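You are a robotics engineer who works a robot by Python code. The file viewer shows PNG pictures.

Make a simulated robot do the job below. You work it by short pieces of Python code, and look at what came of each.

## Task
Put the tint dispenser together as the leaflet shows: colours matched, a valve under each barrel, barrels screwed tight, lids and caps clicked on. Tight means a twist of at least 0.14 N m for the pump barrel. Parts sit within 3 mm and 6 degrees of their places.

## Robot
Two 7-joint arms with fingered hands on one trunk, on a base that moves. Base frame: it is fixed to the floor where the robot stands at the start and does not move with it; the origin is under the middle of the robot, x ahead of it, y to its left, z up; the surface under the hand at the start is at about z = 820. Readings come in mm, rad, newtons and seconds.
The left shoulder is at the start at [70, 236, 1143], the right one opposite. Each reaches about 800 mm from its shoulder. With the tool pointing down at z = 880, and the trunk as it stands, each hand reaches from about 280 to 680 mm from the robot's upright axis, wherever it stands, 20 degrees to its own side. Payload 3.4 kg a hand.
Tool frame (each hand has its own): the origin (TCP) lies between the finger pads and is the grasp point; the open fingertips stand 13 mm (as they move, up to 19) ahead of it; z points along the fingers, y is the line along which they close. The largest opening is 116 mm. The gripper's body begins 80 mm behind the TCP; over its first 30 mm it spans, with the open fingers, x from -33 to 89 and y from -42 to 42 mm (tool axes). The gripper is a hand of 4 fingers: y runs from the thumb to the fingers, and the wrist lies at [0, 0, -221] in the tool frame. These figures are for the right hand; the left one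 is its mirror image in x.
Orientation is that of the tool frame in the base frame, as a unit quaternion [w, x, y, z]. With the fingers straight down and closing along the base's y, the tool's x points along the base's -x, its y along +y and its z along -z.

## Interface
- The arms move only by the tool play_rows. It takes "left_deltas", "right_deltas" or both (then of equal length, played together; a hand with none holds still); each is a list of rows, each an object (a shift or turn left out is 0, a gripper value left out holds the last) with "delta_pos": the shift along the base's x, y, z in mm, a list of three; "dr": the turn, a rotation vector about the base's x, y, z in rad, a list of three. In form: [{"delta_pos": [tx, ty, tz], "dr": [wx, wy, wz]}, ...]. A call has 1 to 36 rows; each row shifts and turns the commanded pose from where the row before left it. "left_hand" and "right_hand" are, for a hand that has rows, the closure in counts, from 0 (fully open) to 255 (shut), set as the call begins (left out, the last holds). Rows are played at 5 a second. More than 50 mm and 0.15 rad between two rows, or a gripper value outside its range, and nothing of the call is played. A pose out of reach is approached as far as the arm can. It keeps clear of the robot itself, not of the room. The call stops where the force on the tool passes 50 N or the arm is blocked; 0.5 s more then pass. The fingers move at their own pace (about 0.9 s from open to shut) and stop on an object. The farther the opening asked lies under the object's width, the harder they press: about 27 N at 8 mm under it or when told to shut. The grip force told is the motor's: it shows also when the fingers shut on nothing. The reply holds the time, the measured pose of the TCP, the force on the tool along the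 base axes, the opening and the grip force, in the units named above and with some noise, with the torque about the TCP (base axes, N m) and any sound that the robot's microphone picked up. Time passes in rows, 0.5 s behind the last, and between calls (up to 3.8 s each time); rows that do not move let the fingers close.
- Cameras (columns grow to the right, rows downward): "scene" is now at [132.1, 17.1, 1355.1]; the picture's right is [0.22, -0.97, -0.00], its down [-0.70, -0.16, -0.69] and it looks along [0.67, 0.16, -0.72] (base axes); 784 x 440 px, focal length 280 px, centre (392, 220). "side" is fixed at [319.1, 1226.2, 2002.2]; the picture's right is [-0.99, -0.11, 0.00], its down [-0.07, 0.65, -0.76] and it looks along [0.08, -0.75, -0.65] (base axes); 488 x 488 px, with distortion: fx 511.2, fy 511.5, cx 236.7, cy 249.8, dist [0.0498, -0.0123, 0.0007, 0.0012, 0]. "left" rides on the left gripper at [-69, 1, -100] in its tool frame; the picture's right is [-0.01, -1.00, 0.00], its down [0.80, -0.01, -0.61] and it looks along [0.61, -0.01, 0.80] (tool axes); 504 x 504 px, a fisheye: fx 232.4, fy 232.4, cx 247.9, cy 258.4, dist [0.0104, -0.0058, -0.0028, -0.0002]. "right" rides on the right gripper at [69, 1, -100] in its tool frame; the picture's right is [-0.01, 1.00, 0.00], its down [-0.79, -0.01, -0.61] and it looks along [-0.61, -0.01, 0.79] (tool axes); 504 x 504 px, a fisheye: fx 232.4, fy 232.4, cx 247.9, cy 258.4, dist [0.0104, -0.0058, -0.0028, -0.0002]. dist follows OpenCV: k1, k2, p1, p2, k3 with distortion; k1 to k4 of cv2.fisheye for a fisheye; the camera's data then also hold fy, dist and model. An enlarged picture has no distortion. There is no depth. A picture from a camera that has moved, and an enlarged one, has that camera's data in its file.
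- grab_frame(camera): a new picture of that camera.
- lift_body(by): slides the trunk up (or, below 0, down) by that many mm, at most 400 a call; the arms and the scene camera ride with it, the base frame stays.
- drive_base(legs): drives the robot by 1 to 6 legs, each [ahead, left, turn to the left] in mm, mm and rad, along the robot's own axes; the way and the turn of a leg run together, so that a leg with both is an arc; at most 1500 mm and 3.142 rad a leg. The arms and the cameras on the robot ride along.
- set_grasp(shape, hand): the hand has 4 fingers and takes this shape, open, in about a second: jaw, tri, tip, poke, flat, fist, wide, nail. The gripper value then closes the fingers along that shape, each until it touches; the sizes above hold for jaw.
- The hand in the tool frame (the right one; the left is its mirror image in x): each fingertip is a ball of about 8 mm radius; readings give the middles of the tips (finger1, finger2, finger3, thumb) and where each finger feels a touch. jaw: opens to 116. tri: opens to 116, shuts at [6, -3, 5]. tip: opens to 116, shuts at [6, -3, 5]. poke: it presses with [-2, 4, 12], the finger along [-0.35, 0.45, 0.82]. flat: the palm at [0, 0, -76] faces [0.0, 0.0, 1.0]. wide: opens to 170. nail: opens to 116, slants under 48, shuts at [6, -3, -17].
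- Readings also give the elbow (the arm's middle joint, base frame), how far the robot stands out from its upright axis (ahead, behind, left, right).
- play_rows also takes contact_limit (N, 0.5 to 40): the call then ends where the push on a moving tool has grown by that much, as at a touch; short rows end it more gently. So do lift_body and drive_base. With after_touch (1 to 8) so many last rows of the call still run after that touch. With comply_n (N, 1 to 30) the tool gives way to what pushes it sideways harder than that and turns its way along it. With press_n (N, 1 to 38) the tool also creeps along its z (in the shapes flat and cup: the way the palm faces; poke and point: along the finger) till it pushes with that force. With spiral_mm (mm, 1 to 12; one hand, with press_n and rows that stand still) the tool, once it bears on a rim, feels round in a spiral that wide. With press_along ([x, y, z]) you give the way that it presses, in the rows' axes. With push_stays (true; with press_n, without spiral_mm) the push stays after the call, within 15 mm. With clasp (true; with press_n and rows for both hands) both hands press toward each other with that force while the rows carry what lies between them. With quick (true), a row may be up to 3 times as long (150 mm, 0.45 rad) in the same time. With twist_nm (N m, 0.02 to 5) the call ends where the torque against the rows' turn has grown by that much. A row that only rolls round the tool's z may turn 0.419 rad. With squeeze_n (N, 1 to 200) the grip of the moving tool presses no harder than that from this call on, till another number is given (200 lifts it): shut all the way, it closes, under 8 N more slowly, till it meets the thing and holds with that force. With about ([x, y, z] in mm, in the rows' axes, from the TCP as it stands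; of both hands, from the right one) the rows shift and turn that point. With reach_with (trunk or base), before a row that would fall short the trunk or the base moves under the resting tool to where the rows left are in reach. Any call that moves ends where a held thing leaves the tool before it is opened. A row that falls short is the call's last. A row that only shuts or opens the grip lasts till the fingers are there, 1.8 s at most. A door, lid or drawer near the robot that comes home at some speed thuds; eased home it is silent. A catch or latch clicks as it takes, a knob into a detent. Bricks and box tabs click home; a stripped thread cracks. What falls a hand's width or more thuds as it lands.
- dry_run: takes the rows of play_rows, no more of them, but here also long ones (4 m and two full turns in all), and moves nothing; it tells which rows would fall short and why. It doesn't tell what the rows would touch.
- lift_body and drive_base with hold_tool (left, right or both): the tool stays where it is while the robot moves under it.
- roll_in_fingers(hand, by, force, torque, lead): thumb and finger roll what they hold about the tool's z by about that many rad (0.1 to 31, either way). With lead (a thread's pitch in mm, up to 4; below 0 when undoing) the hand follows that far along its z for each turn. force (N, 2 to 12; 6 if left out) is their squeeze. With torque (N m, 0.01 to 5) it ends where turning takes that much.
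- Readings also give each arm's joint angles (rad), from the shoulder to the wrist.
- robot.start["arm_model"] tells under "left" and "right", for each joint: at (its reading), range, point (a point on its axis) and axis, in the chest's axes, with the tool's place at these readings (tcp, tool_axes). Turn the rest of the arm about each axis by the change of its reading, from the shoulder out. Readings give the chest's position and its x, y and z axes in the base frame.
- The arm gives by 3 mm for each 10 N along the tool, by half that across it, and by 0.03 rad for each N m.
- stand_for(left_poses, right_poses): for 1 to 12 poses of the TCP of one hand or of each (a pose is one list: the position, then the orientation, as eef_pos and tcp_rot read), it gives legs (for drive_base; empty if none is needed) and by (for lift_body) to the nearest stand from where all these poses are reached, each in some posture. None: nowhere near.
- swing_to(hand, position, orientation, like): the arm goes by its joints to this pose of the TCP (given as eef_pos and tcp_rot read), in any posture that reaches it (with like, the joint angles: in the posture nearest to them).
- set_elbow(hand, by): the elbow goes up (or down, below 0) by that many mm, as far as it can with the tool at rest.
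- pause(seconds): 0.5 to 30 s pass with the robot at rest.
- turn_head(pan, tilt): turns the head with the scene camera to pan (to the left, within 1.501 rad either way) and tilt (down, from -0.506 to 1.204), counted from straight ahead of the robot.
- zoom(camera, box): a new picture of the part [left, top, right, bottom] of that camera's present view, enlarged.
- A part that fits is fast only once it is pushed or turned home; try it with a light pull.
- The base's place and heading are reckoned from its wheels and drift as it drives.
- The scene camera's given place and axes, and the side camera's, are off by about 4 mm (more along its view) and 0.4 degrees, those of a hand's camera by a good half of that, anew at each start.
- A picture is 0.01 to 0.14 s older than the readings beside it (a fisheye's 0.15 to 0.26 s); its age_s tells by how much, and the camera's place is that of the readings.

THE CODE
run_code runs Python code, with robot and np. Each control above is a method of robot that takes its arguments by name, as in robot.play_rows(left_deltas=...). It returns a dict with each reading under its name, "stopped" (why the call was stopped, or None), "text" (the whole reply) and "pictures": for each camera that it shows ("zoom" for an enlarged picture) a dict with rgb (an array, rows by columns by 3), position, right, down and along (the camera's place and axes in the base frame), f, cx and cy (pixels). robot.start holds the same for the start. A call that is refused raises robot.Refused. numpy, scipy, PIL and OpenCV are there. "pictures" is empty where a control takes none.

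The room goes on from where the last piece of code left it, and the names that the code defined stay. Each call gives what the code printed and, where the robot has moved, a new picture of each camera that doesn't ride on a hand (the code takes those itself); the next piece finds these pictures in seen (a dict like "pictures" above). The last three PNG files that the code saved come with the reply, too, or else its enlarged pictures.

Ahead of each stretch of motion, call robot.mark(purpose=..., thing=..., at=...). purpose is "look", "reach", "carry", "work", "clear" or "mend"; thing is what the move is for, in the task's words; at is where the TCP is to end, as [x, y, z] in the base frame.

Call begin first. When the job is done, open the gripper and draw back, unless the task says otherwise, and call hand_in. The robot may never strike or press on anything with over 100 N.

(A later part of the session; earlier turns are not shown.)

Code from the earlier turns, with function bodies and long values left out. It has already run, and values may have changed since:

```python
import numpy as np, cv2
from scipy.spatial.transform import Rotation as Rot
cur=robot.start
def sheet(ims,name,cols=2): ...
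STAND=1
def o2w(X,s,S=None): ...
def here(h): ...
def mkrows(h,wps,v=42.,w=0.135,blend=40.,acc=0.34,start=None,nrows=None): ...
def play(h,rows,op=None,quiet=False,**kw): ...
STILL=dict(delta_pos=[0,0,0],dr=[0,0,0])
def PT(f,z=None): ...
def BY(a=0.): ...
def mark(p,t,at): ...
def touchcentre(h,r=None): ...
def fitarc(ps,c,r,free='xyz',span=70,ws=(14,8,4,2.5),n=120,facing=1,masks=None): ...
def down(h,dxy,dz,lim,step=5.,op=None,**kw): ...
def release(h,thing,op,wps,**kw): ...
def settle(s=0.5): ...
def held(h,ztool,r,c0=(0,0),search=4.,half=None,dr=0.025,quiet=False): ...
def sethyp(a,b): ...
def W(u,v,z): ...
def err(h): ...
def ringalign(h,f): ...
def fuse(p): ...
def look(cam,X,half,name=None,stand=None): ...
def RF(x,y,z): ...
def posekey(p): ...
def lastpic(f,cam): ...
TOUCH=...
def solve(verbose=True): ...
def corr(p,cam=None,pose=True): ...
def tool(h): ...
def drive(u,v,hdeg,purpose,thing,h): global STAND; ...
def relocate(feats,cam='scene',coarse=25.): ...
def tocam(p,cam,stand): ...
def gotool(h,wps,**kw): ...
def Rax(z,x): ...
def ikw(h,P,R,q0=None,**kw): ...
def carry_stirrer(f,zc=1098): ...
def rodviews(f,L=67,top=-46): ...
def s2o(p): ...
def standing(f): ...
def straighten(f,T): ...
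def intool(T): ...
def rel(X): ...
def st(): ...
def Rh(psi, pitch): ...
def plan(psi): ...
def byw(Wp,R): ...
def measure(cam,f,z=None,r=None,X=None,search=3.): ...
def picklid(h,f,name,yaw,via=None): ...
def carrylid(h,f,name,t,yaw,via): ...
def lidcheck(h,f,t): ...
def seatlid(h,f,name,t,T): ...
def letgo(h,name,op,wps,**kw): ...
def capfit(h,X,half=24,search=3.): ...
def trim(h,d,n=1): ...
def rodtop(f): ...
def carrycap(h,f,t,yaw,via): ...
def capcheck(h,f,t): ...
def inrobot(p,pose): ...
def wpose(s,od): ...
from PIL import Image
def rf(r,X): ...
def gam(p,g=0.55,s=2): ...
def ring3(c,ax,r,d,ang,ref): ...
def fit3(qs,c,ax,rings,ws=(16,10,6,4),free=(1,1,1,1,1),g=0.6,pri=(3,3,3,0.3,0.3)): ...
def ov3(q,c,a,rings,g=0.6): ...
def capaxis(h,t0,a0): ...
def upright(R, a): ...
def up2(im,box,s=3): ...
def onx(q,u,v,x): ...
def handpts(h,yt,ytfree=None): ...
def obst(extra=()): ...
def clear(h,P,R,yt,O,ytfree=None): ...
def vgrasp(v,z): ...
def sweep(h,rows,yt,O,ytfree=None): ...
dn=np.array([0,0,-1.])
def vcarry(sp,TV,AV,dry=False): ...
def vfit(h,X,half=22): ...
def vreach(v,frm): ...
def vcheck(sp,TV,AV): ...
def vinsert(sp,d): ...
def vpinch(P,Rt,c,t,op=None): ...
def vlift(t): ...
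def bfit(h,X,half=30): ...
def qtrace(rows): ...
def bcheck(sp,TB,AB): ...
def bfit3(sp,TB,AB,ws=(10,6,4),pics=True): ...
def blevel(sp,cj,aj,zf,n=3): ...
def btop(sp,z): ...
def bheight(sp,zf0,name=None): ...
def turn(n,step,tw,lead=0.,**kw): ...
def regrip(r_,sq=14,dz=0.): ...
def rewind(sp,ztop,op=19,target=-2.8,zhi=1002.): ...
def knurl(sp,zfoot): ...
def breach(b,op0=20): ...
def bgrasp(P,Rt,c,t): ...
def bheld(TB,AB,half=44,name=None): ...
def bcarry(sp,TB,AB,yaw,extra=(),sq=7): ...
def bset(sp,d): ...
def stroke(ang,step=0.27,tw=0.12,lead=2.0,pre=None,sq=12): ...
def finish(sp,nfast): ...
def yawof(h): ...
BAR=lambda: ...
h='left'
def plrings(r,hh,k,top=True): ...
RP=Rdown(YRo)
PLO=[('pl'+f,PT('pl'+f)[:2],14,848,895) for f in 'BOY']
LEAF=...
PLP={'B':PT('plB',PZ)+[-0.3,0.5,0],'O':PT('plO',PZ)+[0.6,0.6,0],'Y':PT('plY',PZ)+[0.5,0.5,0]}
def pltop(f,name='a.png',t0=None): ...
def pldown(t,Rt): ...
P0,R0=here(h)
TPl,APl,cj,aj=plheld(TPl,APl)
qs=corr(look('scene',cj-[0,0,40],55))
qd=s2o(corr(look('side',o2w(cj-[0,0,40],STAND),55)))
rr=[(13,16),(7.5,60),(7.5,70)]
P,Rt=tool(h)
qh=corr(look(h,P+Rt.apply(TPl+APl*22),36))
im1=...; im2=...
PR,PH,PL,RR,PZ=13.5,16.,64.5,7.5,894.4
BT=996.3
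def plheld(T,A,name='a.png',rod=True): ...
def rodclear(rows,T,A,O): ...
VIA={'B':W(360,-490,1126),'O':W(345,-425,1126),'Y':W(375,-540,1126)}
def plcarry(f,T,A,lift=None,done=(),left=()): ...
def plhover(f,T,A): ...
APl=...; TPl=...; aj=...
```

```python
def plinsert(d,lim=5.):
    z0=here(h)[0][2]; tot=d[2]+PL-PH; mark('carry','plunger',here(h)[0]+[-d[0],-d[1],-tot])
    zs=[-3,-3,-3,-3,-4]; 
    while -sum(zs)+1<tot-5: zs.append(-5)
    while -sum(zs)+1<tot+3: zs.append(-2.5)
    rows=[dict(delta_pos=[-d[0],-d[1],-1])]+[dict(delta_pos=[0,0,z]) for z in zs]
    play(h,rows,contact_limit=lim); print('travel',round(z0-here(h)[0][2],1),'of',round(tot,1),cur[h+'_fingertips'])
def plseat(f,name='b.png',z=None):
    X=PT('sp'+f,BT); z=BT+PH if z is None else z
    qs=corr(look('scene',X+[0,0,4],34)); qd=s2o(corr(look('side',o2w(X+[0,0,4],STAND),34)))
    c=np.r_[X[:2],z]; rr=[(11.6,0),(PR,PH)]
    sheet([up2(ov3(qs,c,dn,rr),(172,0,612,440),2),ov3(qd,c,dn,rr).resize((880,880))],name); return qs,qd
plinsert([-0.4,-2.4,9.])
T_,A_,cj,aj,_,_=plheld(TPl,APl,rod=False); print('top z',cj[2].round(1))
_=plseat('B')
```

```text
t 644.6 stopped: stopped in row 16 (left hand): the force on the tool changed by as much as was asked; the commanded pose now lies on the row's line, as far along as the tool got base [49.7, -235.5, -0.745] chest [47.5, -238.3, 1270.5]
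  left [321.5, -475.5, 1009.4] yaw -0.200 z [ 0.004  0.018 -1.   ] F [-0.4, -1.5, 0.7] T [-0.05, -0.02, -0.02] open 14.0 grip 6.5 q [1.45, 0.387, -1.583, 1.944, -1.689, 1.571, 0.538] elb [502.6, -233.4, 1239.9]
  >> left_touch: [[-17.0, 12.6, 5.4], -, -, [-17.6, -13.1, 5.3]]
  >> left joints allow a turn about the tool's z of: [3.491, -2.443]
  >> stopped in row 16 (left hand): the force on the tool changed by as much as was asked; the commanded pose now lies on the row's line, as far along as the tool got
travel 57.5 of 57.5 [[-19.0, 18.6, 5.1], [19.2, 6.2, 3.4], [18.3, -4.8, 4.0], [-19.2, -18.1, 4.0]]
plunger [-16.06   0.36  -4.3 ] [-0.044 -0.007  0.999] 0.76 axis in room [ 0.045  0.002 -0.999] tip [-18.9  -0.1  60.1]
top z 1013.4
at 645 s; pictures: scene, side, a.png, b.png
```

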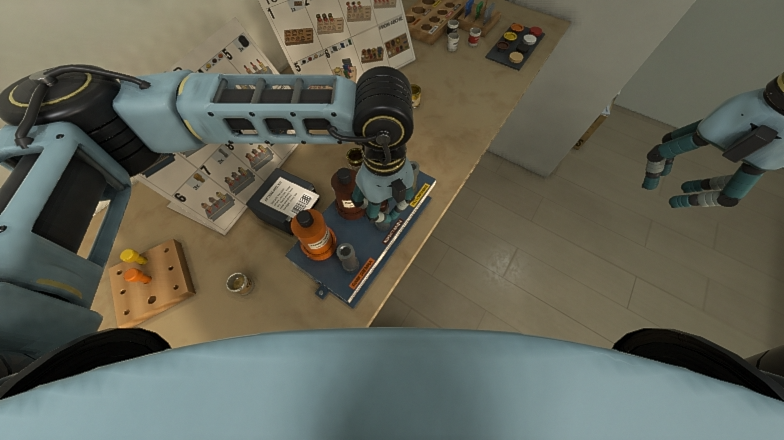

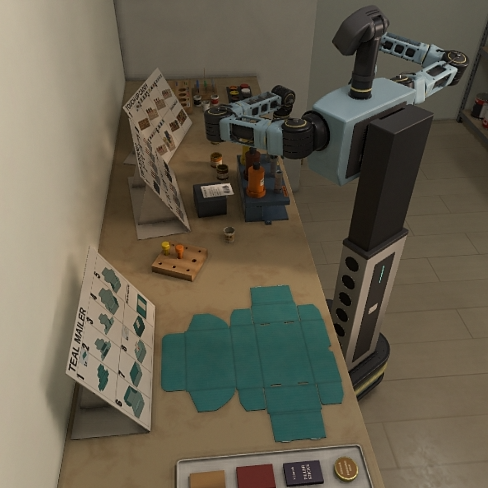

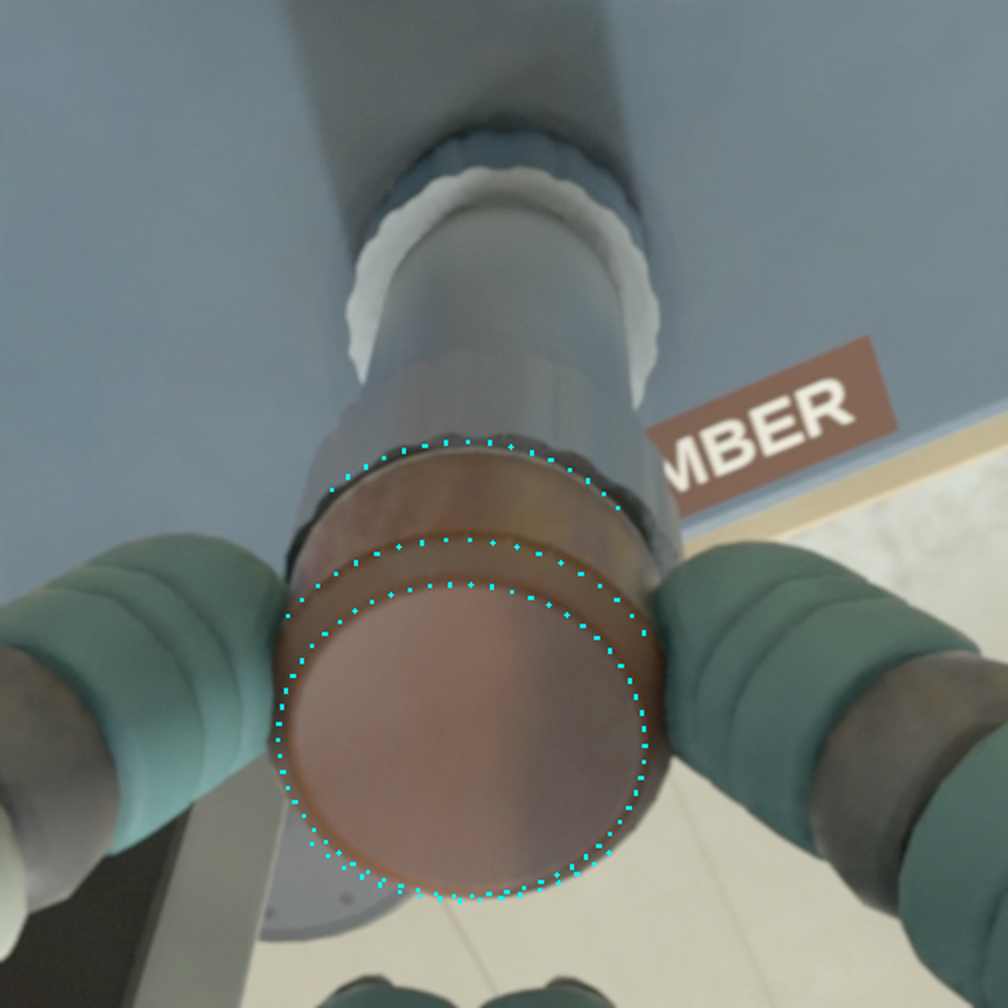

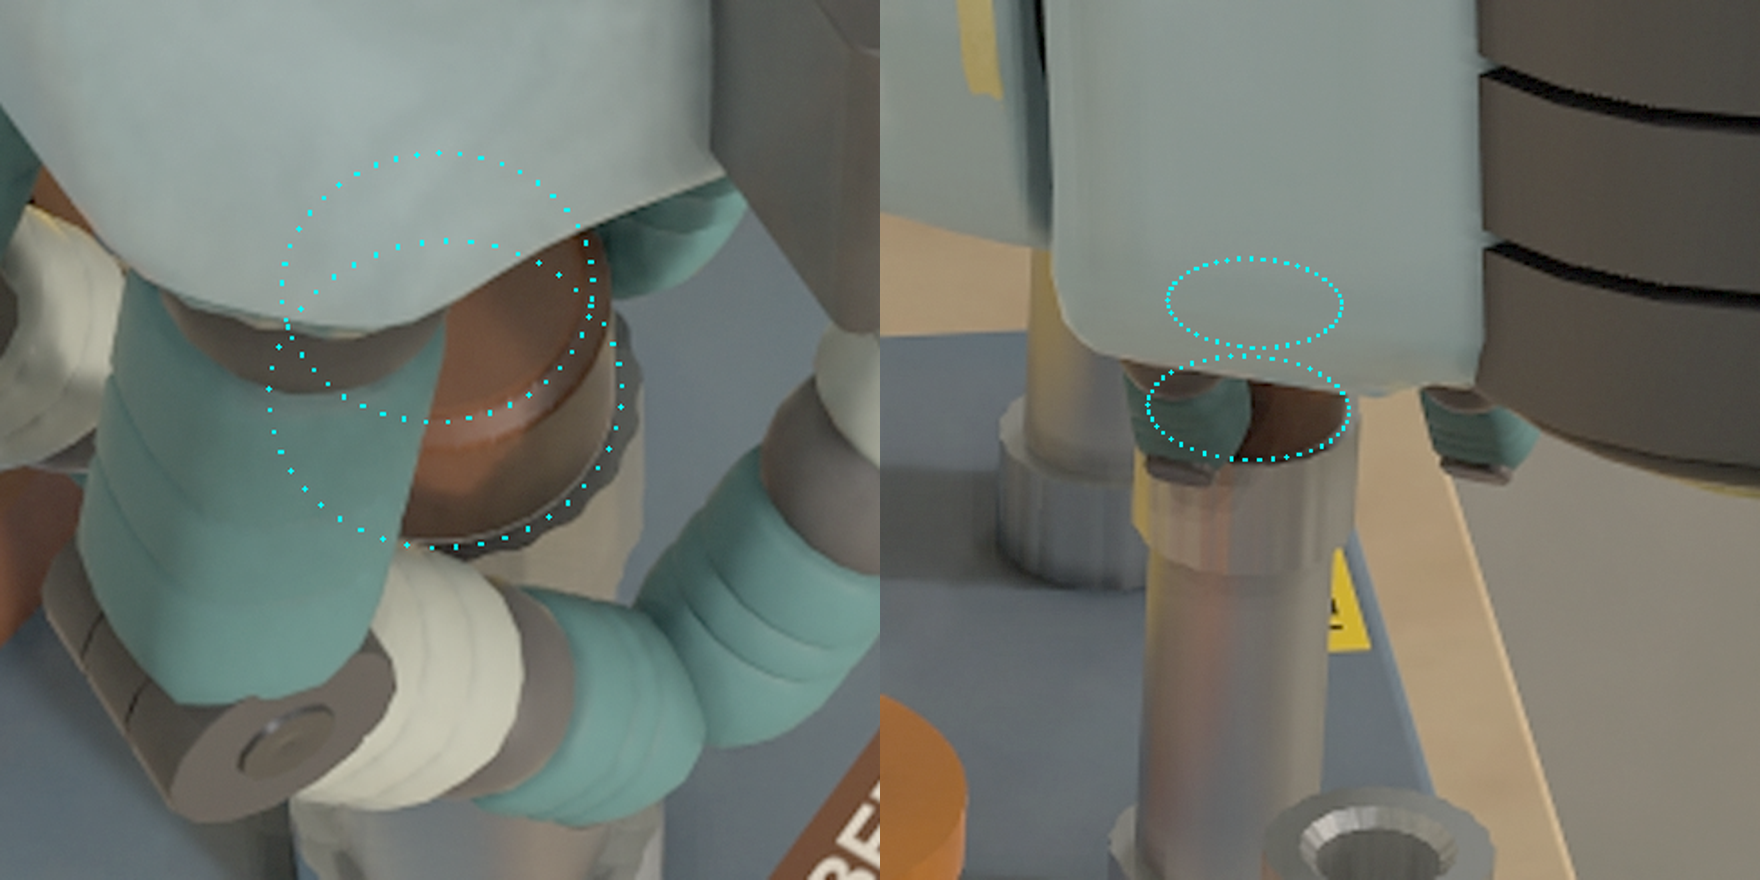

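```python
PRG=[(11.6,0,0,357),(PR,1.9,0,357),(PR,PH,-60,60)]
for f in PLP: PLP[f][2]=PZ
def plnext(f,frm,done,left,op=42):
    P0,R0=here(h); G=PLP[f]+[1.0,-1.6,0]-RP.apply([-18.9,0,16])
    wps=[(np.r_[P0[:2],1075],R0,30),(np.r_[VIA[frm][:2],1085]*1.0,RP,60),(W(520,-285,1070),RP,90),(G+[0,0,60],RP,45),(G,RP)]
    rows=[dict(delta_pos=[0,0,0.3],dr=[0,0,0])]+mkrows(h,wps)
    O=obst([b for b in BAR() if b[0][3]!=frm]+LEAF+[p for p in PLO if p[0][2] in left]+[('pl'+g,PT('sp'+g)[:2],14,996,1013) for g in done if g!=frm])
    sw=sweep(h,rows,op/2+8,O); tx=robot.dry_run(left_deltas=rows)['text']; print(len(rows),sw,tx[:100].split('\n')[0])
    if not tx.startswith('every row') or min(sw)[0]<5: return False
    k=4; Pk=P0+np.sum([r['delta_pos'] for r in rows[:k]],0)
    mark('reach','plunger',G); play(h,rows,op); return not cur['stopped']
qd=s2o(corr(look('side',o2w(PT('spB',BT),STAND),18))); Image.fromarray((255*(qd['rgb']/255.)**0.6).astype(np.uint8)).resize((900,900)).save('c.png')
if plnext('O','B','B','OY'):
    t,P,Rt,cj=pltop('O'); _=plseat('B')
```

```text
20 [(33.5, 'canB'), (34.8, 'canB'), (47.1, 'canB'), (45.1, 'capB'), (31.9, 'capB'), (31.1, 'capB'), (36.4, 'capO'), (43.9, 'capO'), (50.8, 'capO'), (75.4, 'capO'), (104.9, 'canO'), (134.6, 'capO'), (133.1, 'leaf'), (111.6, 'leaf'), (98.2, 'leaf'), (89.3, 'leaf'), (68.3, 'plO'), (38.7, 'plO'), (18.0, 'plO'), (9.2, 'plO')] every row is in reach
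t 650.7 stopped: None base [49.7, -235.5, -0.745] chest [48.1, -236.9, 1270.2]
  left [593.5, -26.6, 909.1] yaw -0.198 z [-0.002  0.004 -1.   ] F [-0.7, 0.7, -0.6] T [0.0, 0.02, -0.01] open 41.9 grip 0.0 q [1.306, 1.951, -1.834, 1.953, -1.676, 1.065, -1.005] elb [384.8, 137.1, 1284.1]
  >> left joints allow a turn about the tool's z of: [1.92, -4.014]
top in tool [-17.56  -0.49  16.67] 1.25 seen - model [-1.8 -1.9 -2. ] tool z [-0.003  0.002 -1.   ] [[-19.3, 30.3, 4.8], [18.9, 29.5, 5.0], [19.4, -29.1, 4.9], [-19.8, -28.7, 3.9]]
at 651 s; pictures: scene, side, c.png, a.png, b.png
```

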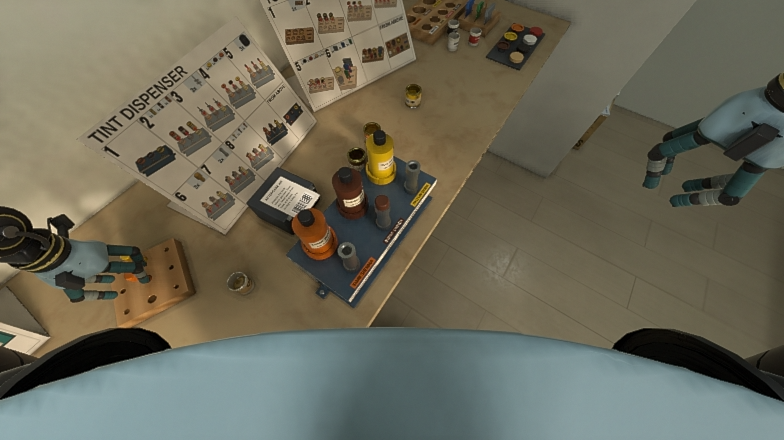

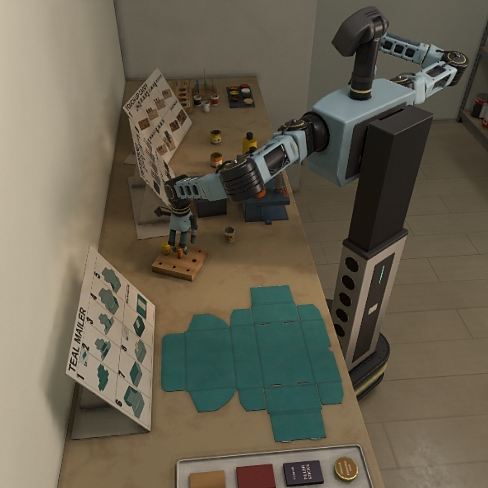

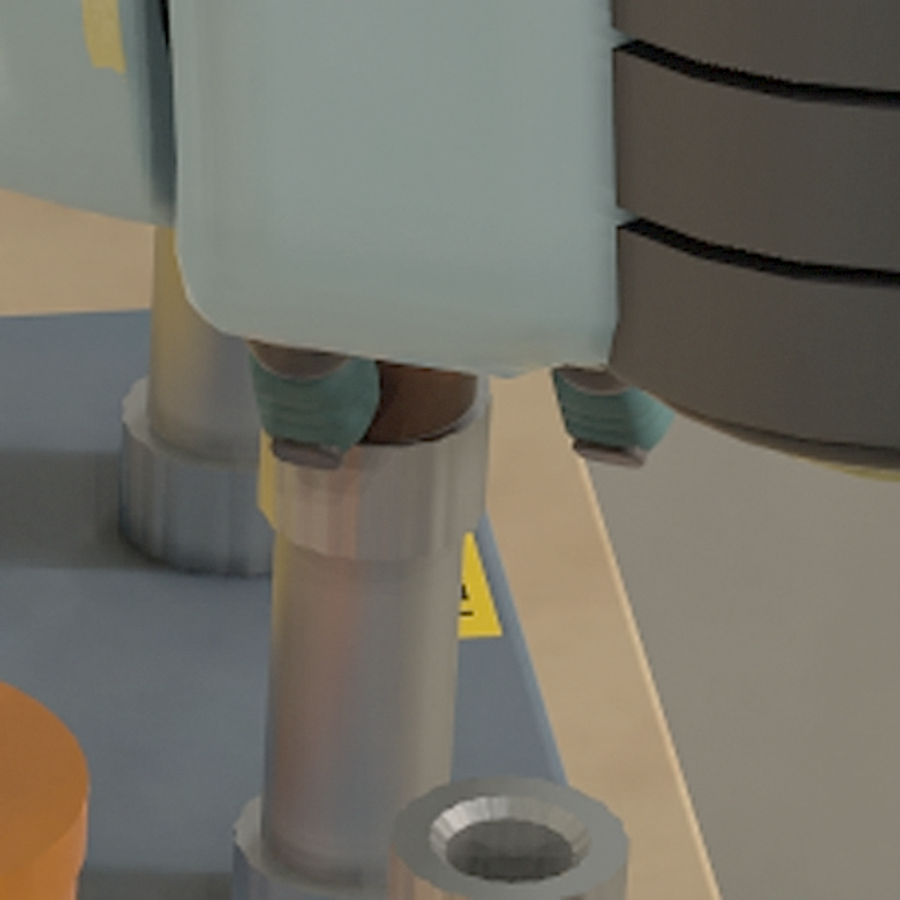

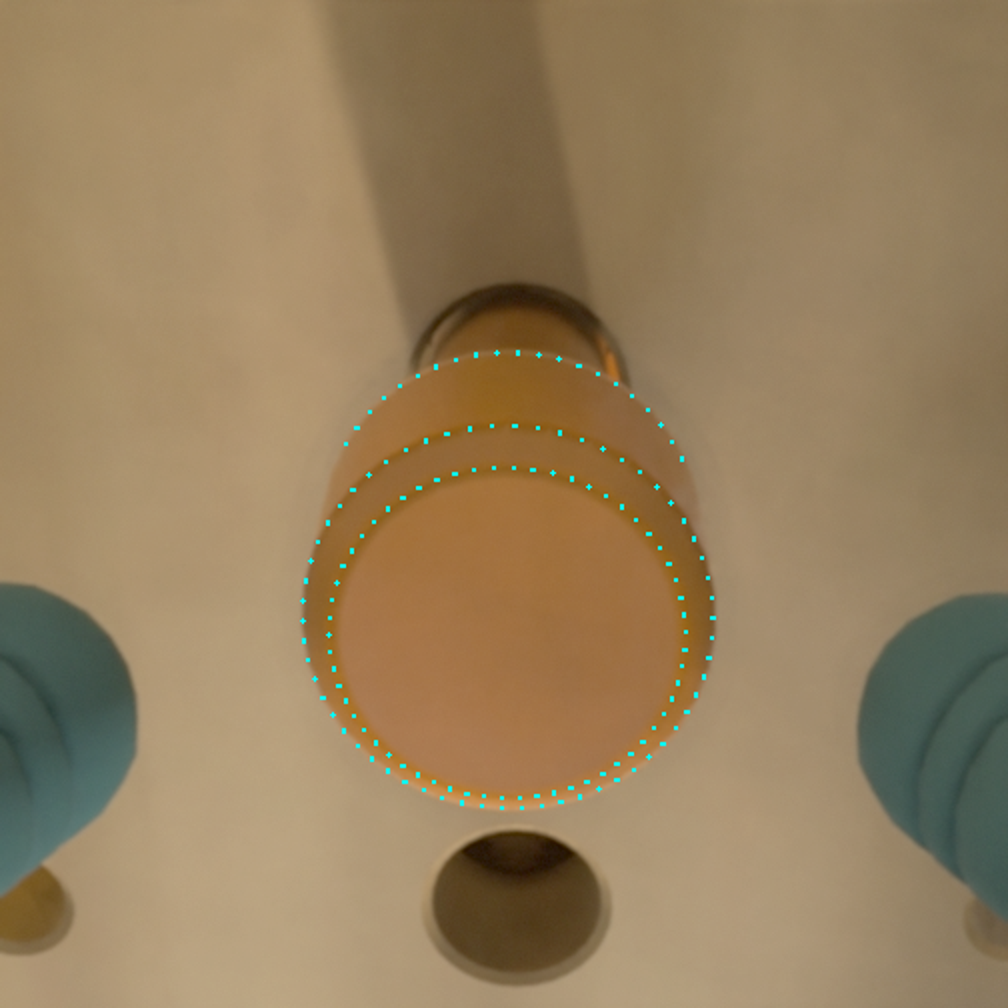

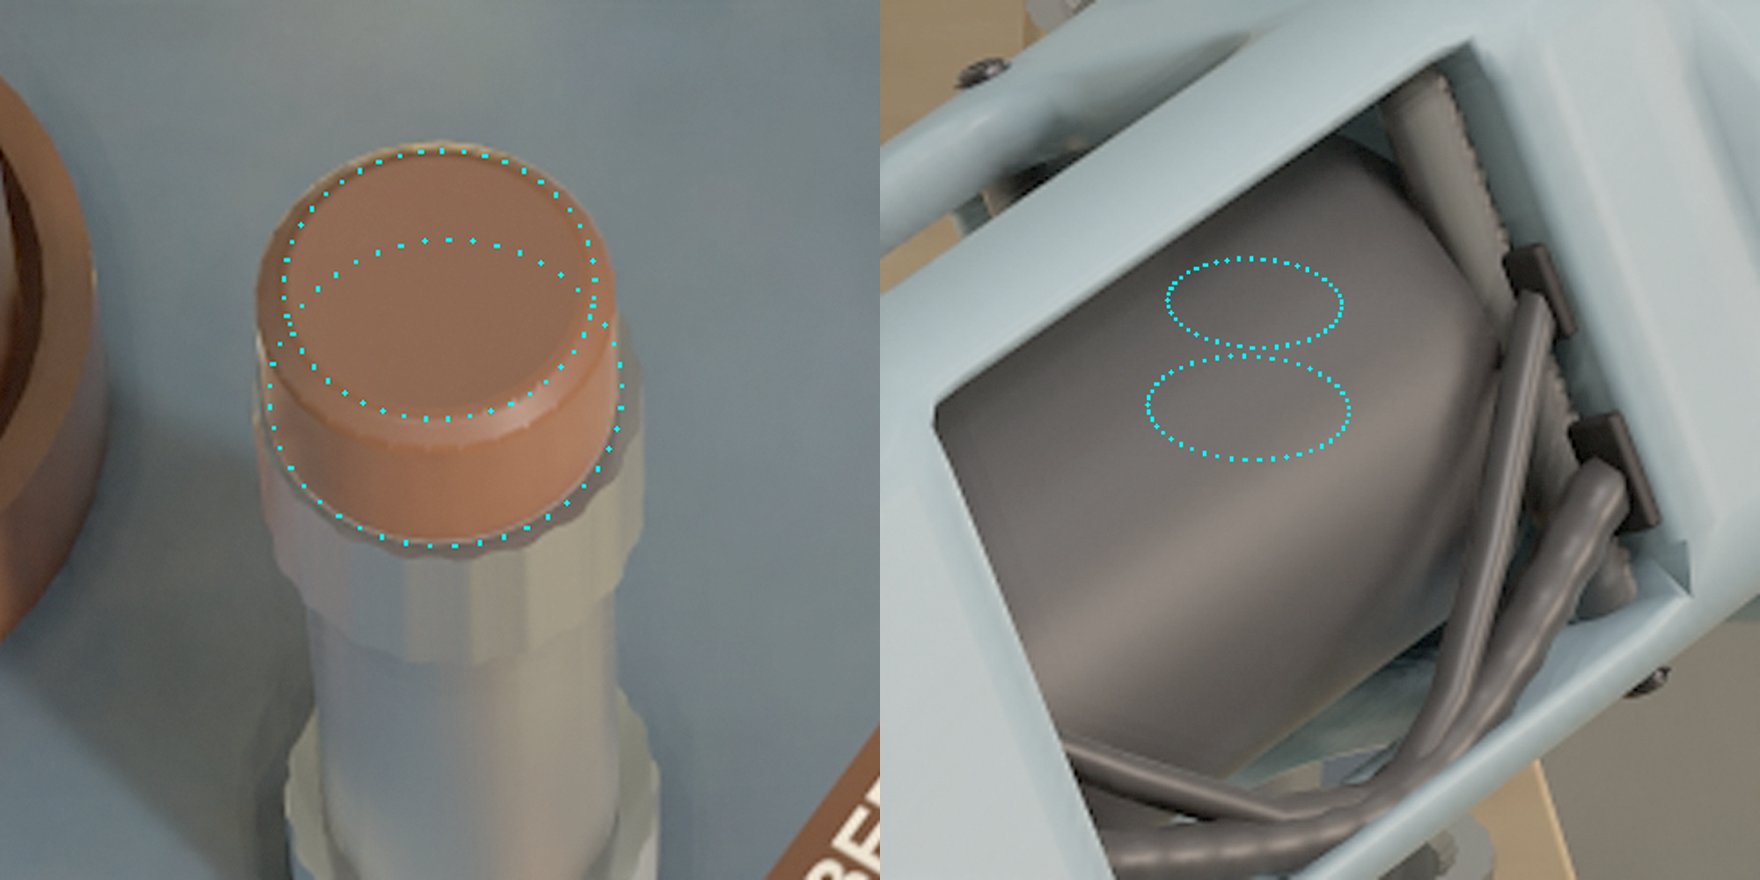

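```python
TG=np.array([-18.5,0.3,-2.3])
pldown(t,Rt)
t,P,Rt,cj=pltop('O',t0=TG)
```

```text
None [592.9, -27.1, 891.2]
top in tool [-18.1    2.24  -2.86] 0.8 seen - model [-1.1  0.2 -1. ] tool z [-0.003  0.005 -1.   ] [[-18.6, 25.2, 5.3], [18.4, 25.7, 4.7], [19.0, -27.0, 4.6], [-18.8, -26.0, 5.5]]
at 652 s; pictures: scene, side, a.png
```

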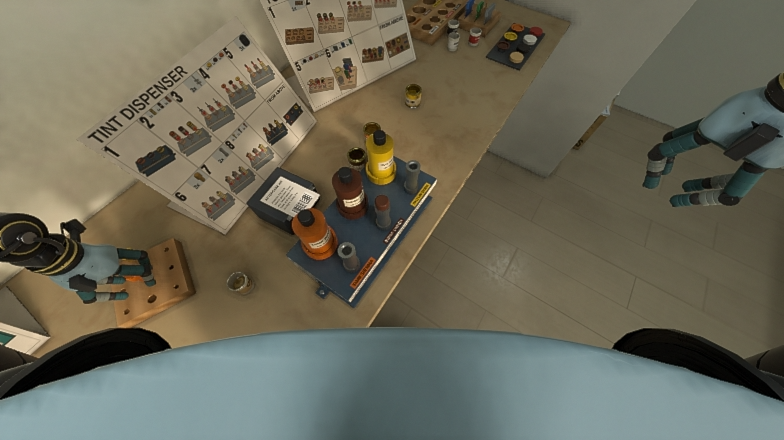

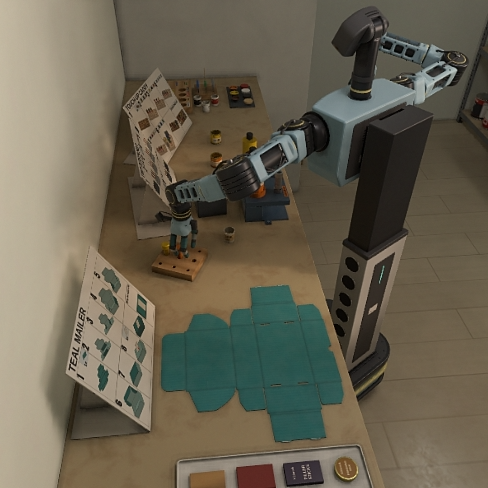

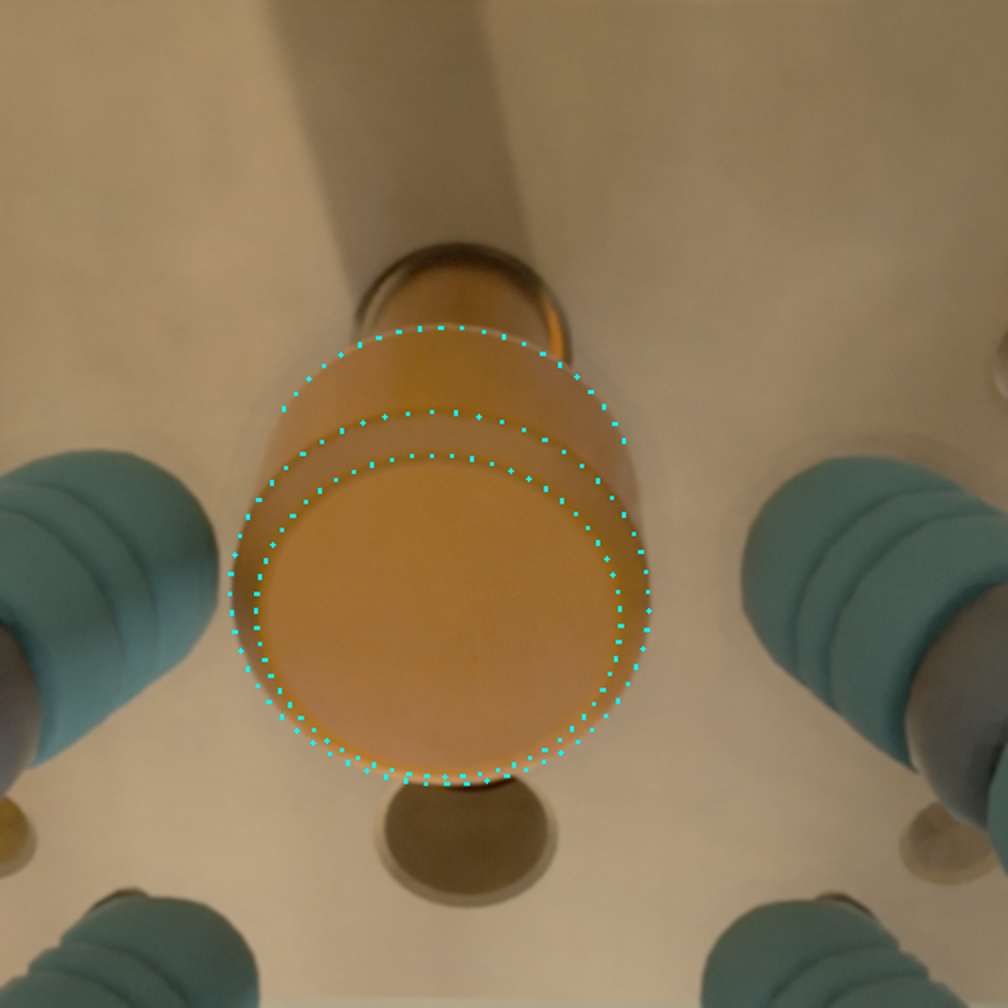

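```python
def plgrip(t,Rt):
    d=Rt.apply([0.7*(t[0]-TG[0]),0.9*(t[1]-0.2),0]); d[2]=0
    play(h,[dict(delta_pos=d.tolist()),STILL,STILL,STILL],0,squeeze_n=7)
plgrip(t,Rt)
TPl,APl,cj,aj,_,_=plheld(np.array([-18.2,0.5,-3]),np.array([0,0,1.]),rod=False); print(cur[h+'_fingertips'])
```

```text
t 653.3 stopped: None base [49.7, -235.5, -0.745] chest [48.0, -236.9, 1270.2]
  left [593.0, -23.6, 890.5] yaw -0.198 z [-0.002  0.004 -1.   ] F [-0.6, 0.1, 0.6] T [0.03, 0.03, -0.01] open 15.7 grip 0.1 q [1.281, 1.911, -1.876, 1.918, -1.686, 1.0, -0.995] elb [390.8, 128.2, 1276.7]
  >> left_mean force: [-0.04, -0.01, 0.33]
  >> left_touch: [[-19.1, 14.0, 5.0], -, -, [-18.5, -13.3, 4.7]]
  >> right_mean force: [-0.23, -0.02, 0.31]
  >> left joints allow a turn about the tool's z of: [1.92, -4.014]
plunger [-19.14   0.97  -5.07] [-0.034 -0.032  0.999] 0.82 axis in room [ 0.026 -0.034 -0.999] tip [-21.4  -1.1  59.4]
[[-18.8, 21.3, 5.3], [18.7, 11.6, 4.0], [19.1, -7.9, 4.8], [-18.7, -19.7, 5.0]]
at 653 s; pictures: scene, side, a.png
```

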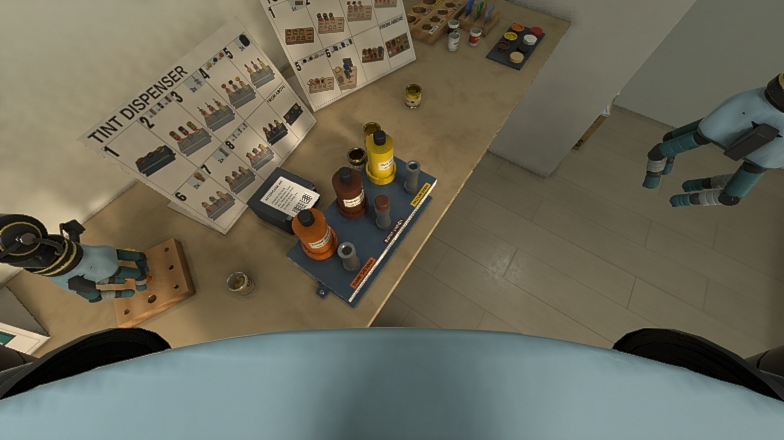

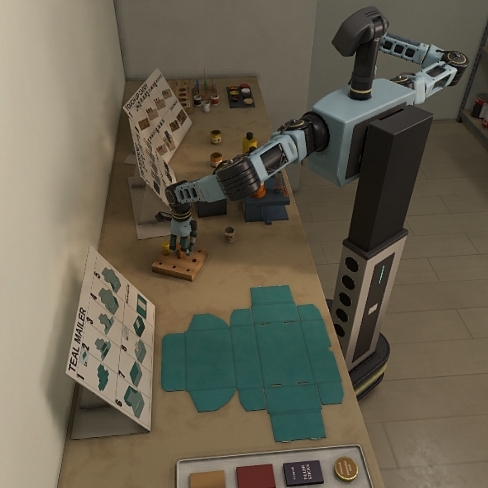

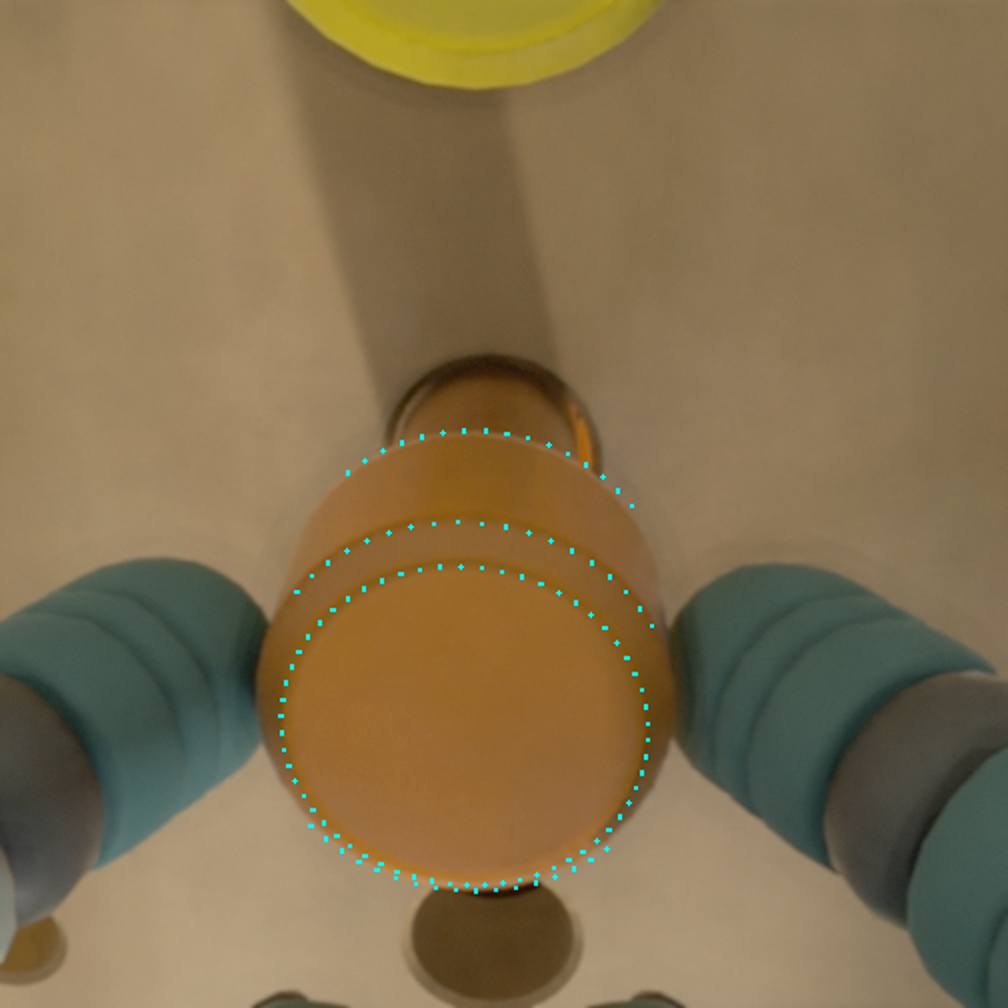

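```python
def plcarry(f,T,A,done=(),left=()):
    P0,R0=here(h); R1=upright(RP,A); tip=T+PL*A
    Hv=PT('sp'+f,BT+10.5)-R1.apply(tip)
    wps=[(P0+[0,0,75],R0,35),(W(520,-290,1122),RP,90),(VIA[f],R1,70),(np.r_[Hv[:2],1116],R1,25),(Hv,R1)]
    rows=[STILL,STILL,dict(delta_pos=[0,0,3],dr=[0,0,0])]+mkrows(h,wps,v=38,acc=0.2,start=(P0+[0,0,3],R0))
    O=obst(BAR()+LEAF+[p for p in PLO if p[0][2] in left]+[('pl'+g,PT('sp'+g)[:2],14,996,1013) for g in done])
    c1=min(sweep(h,rows,21,O,8)); c2=rodclear(rows,T,A,O); tx=robot.dry_run(left_deltas=rows)['text']; print(len(rows),c1,c2,tx[:100].split('\n')[0])
    print(np.cumsum([r['delta_pos'] for r in rows],0)[:8].round(1).tolist())
    if not tx.startswith('every row') or c1[0]<8 or c2[0]<6: return False
    mark('carry','plunger',Hv); play(h,rows,0,squeeze_n=7); return not cur['stopped']
TPl=np.array([-18.7,0.9,-4.2]); APl=np.array([-0.008,-0.018,1.]); APl/=np.linalg.norm(APl)
if plcarry('O',TPl,APl,done='B',left='Y'): TPl,APl,d,aj=plhover('O',TPl,APl)
```

```text
25 (30.9, 'plY') (8.8, 'barO') every row is in reach
[[0.0, 0.0, 0.0], [0.0, 0.0, 0.0], [0.0, 0.0, 3.0], [0.0, 0.0, 10.4], [0.0, 0.0, 25.3], [-0.1, -0.3, 47.6], [-2.4, -7.5, 76.1], [-9.5, -29.2, 105.2]]
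t 659.6 stopped: None base [49.7, -235.5, -0.745] chest [46.8, -236.9, 1271.5]
  left [290.7, -370.5, 1068.8] yaw -0.206 z [-0.005  0.013 -1.   ] F [0.9, -0.3, 0.1] T [-0.01, 0.0, 0.03] open 12.7 grip 7.3 q [1.524, 0.607, -1.461, 2.4, -1.524, 1.658, 0.768] elb [526.8, -176.9, 1263.2]
  >> left_touch: [[-20.5, 13.2, 4.7], -, -, [-20.1, -12.5, 4.9]]
  >> left joints allow a turn about the tool's z of: [3.665, -2.269]
plunger [-20.53   1.08  -4.96] [ 0.004 -0.016  1.   ] 0.85 axis in room [-0.012 -0.001 -1.   ] tip [-20.3   0.1  59.5]
hand cam: barrel seen - model [-1.3  0.7  0. ] 0.88 tip - barrel [ 0.1 -2.8 12.3]
scene barrel [-0.5  1.2  0. ] scene+hand tip - barrel [ 0.6 -3.1 14.4] 0.33
at 660 s; pictures: scene, side, a.png, b.png
```

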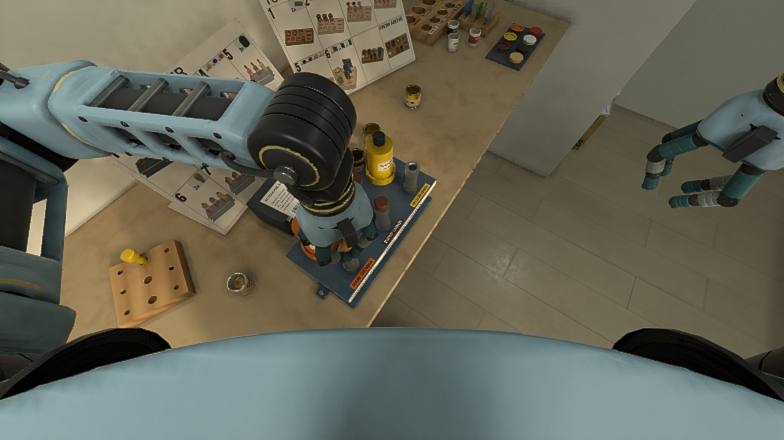

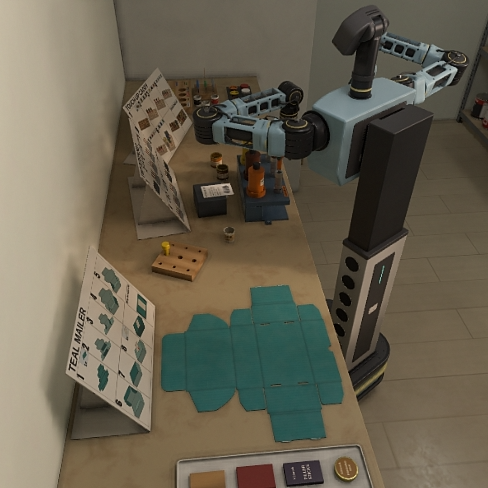

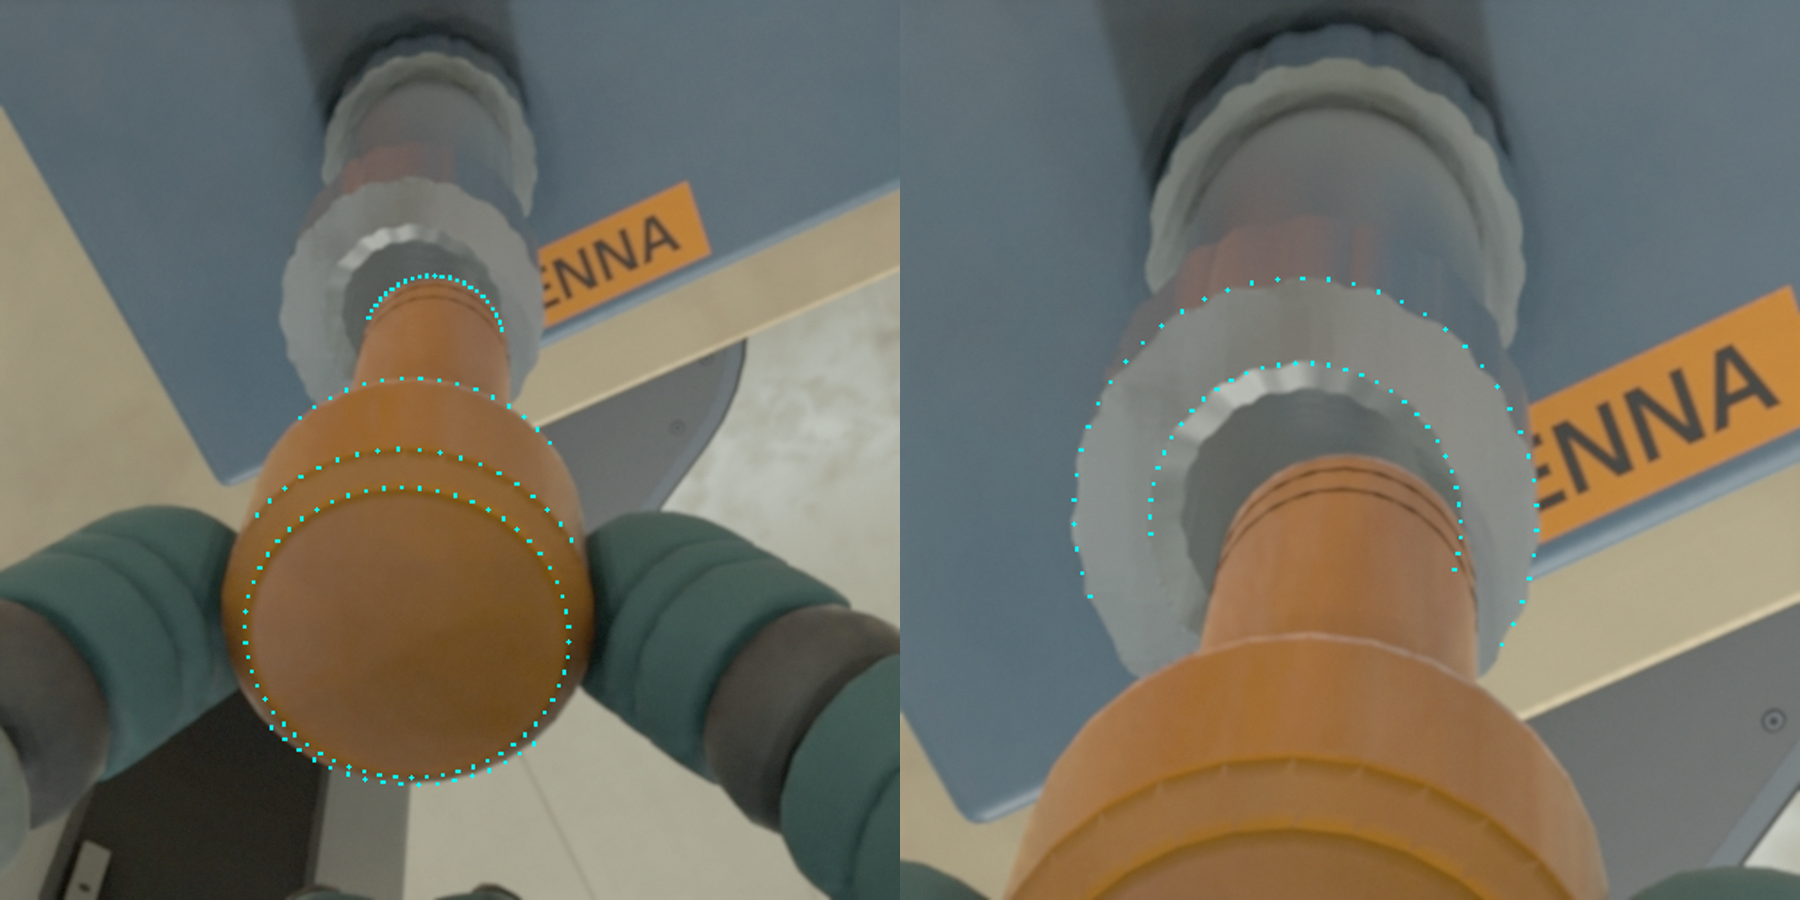

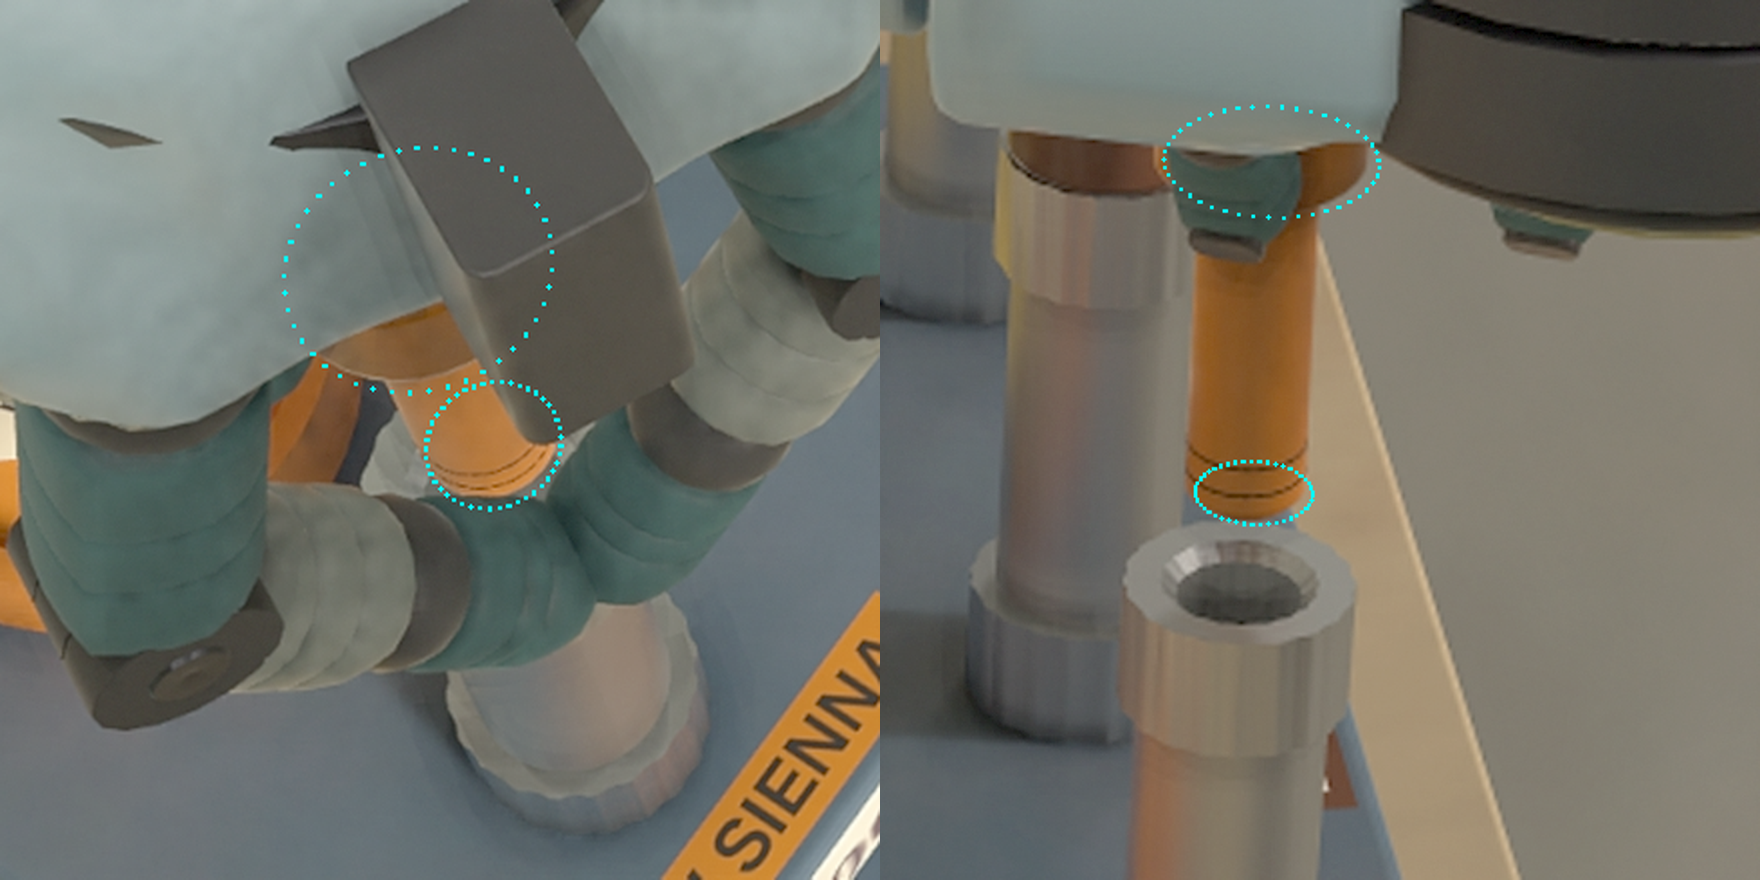

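```python
plinsert([0.1,-2.8,13.])
T_,A_,cj,aj,_,_=plheld(TPl,APl,rod=False); print('top z',cj[2].round(1))
_=plseat('O')
```

```text
t 663.8 stopped: stopped in row 17 (left hand): the force on the tool changed by as much as was asked; the commanded pose now lies on the row's line, as far along as the tool got base [49.7, -235.5, -0.745] chest [47.0, -237.7, 1273.7]
  left [290.6, -367.5, 1007.4] yaw -0.204 z [-0.007  0.011 -1.   ] F [-1.3, -2.3, 1.2] T [-0.04, 0.01, -0.03] open 12.8 grip 7.2 q [1.421, 0.625, -1.628, 2.402, -1.751, 1.566, 0.754] elb [522.3, -169.8, 1237.6]
  >> left_touch: [[-19.7, 13.9, 4.4], -, -, [-19.8, -12.6, 5.4]]
  >> left joints allow a turn about the tool's z of: [3.665, -2.269]
  >> stopped in row 17 (left hand): the force on the tool changed by as much as was asked; the commanded pose now lies on the row's line, as far along as the tool got
travel 61.4 of 61.5 [[-18.8, 19.7, 3.5], [19.1, 7.9, 3.9], [19.0, -3.4, 4.0], [-18.5, -17.8, 5.5]]
plunger [-20.82   0.38  -6.29] [ 0.001 -0.018  1.   ] 0.68 axis in room [-0.009 -0.005 -1.   ] tip [-20.7  -0.8  58.2]
top z 1013.2
at 664 s; pictures: scene, side, a.png, b.png
```

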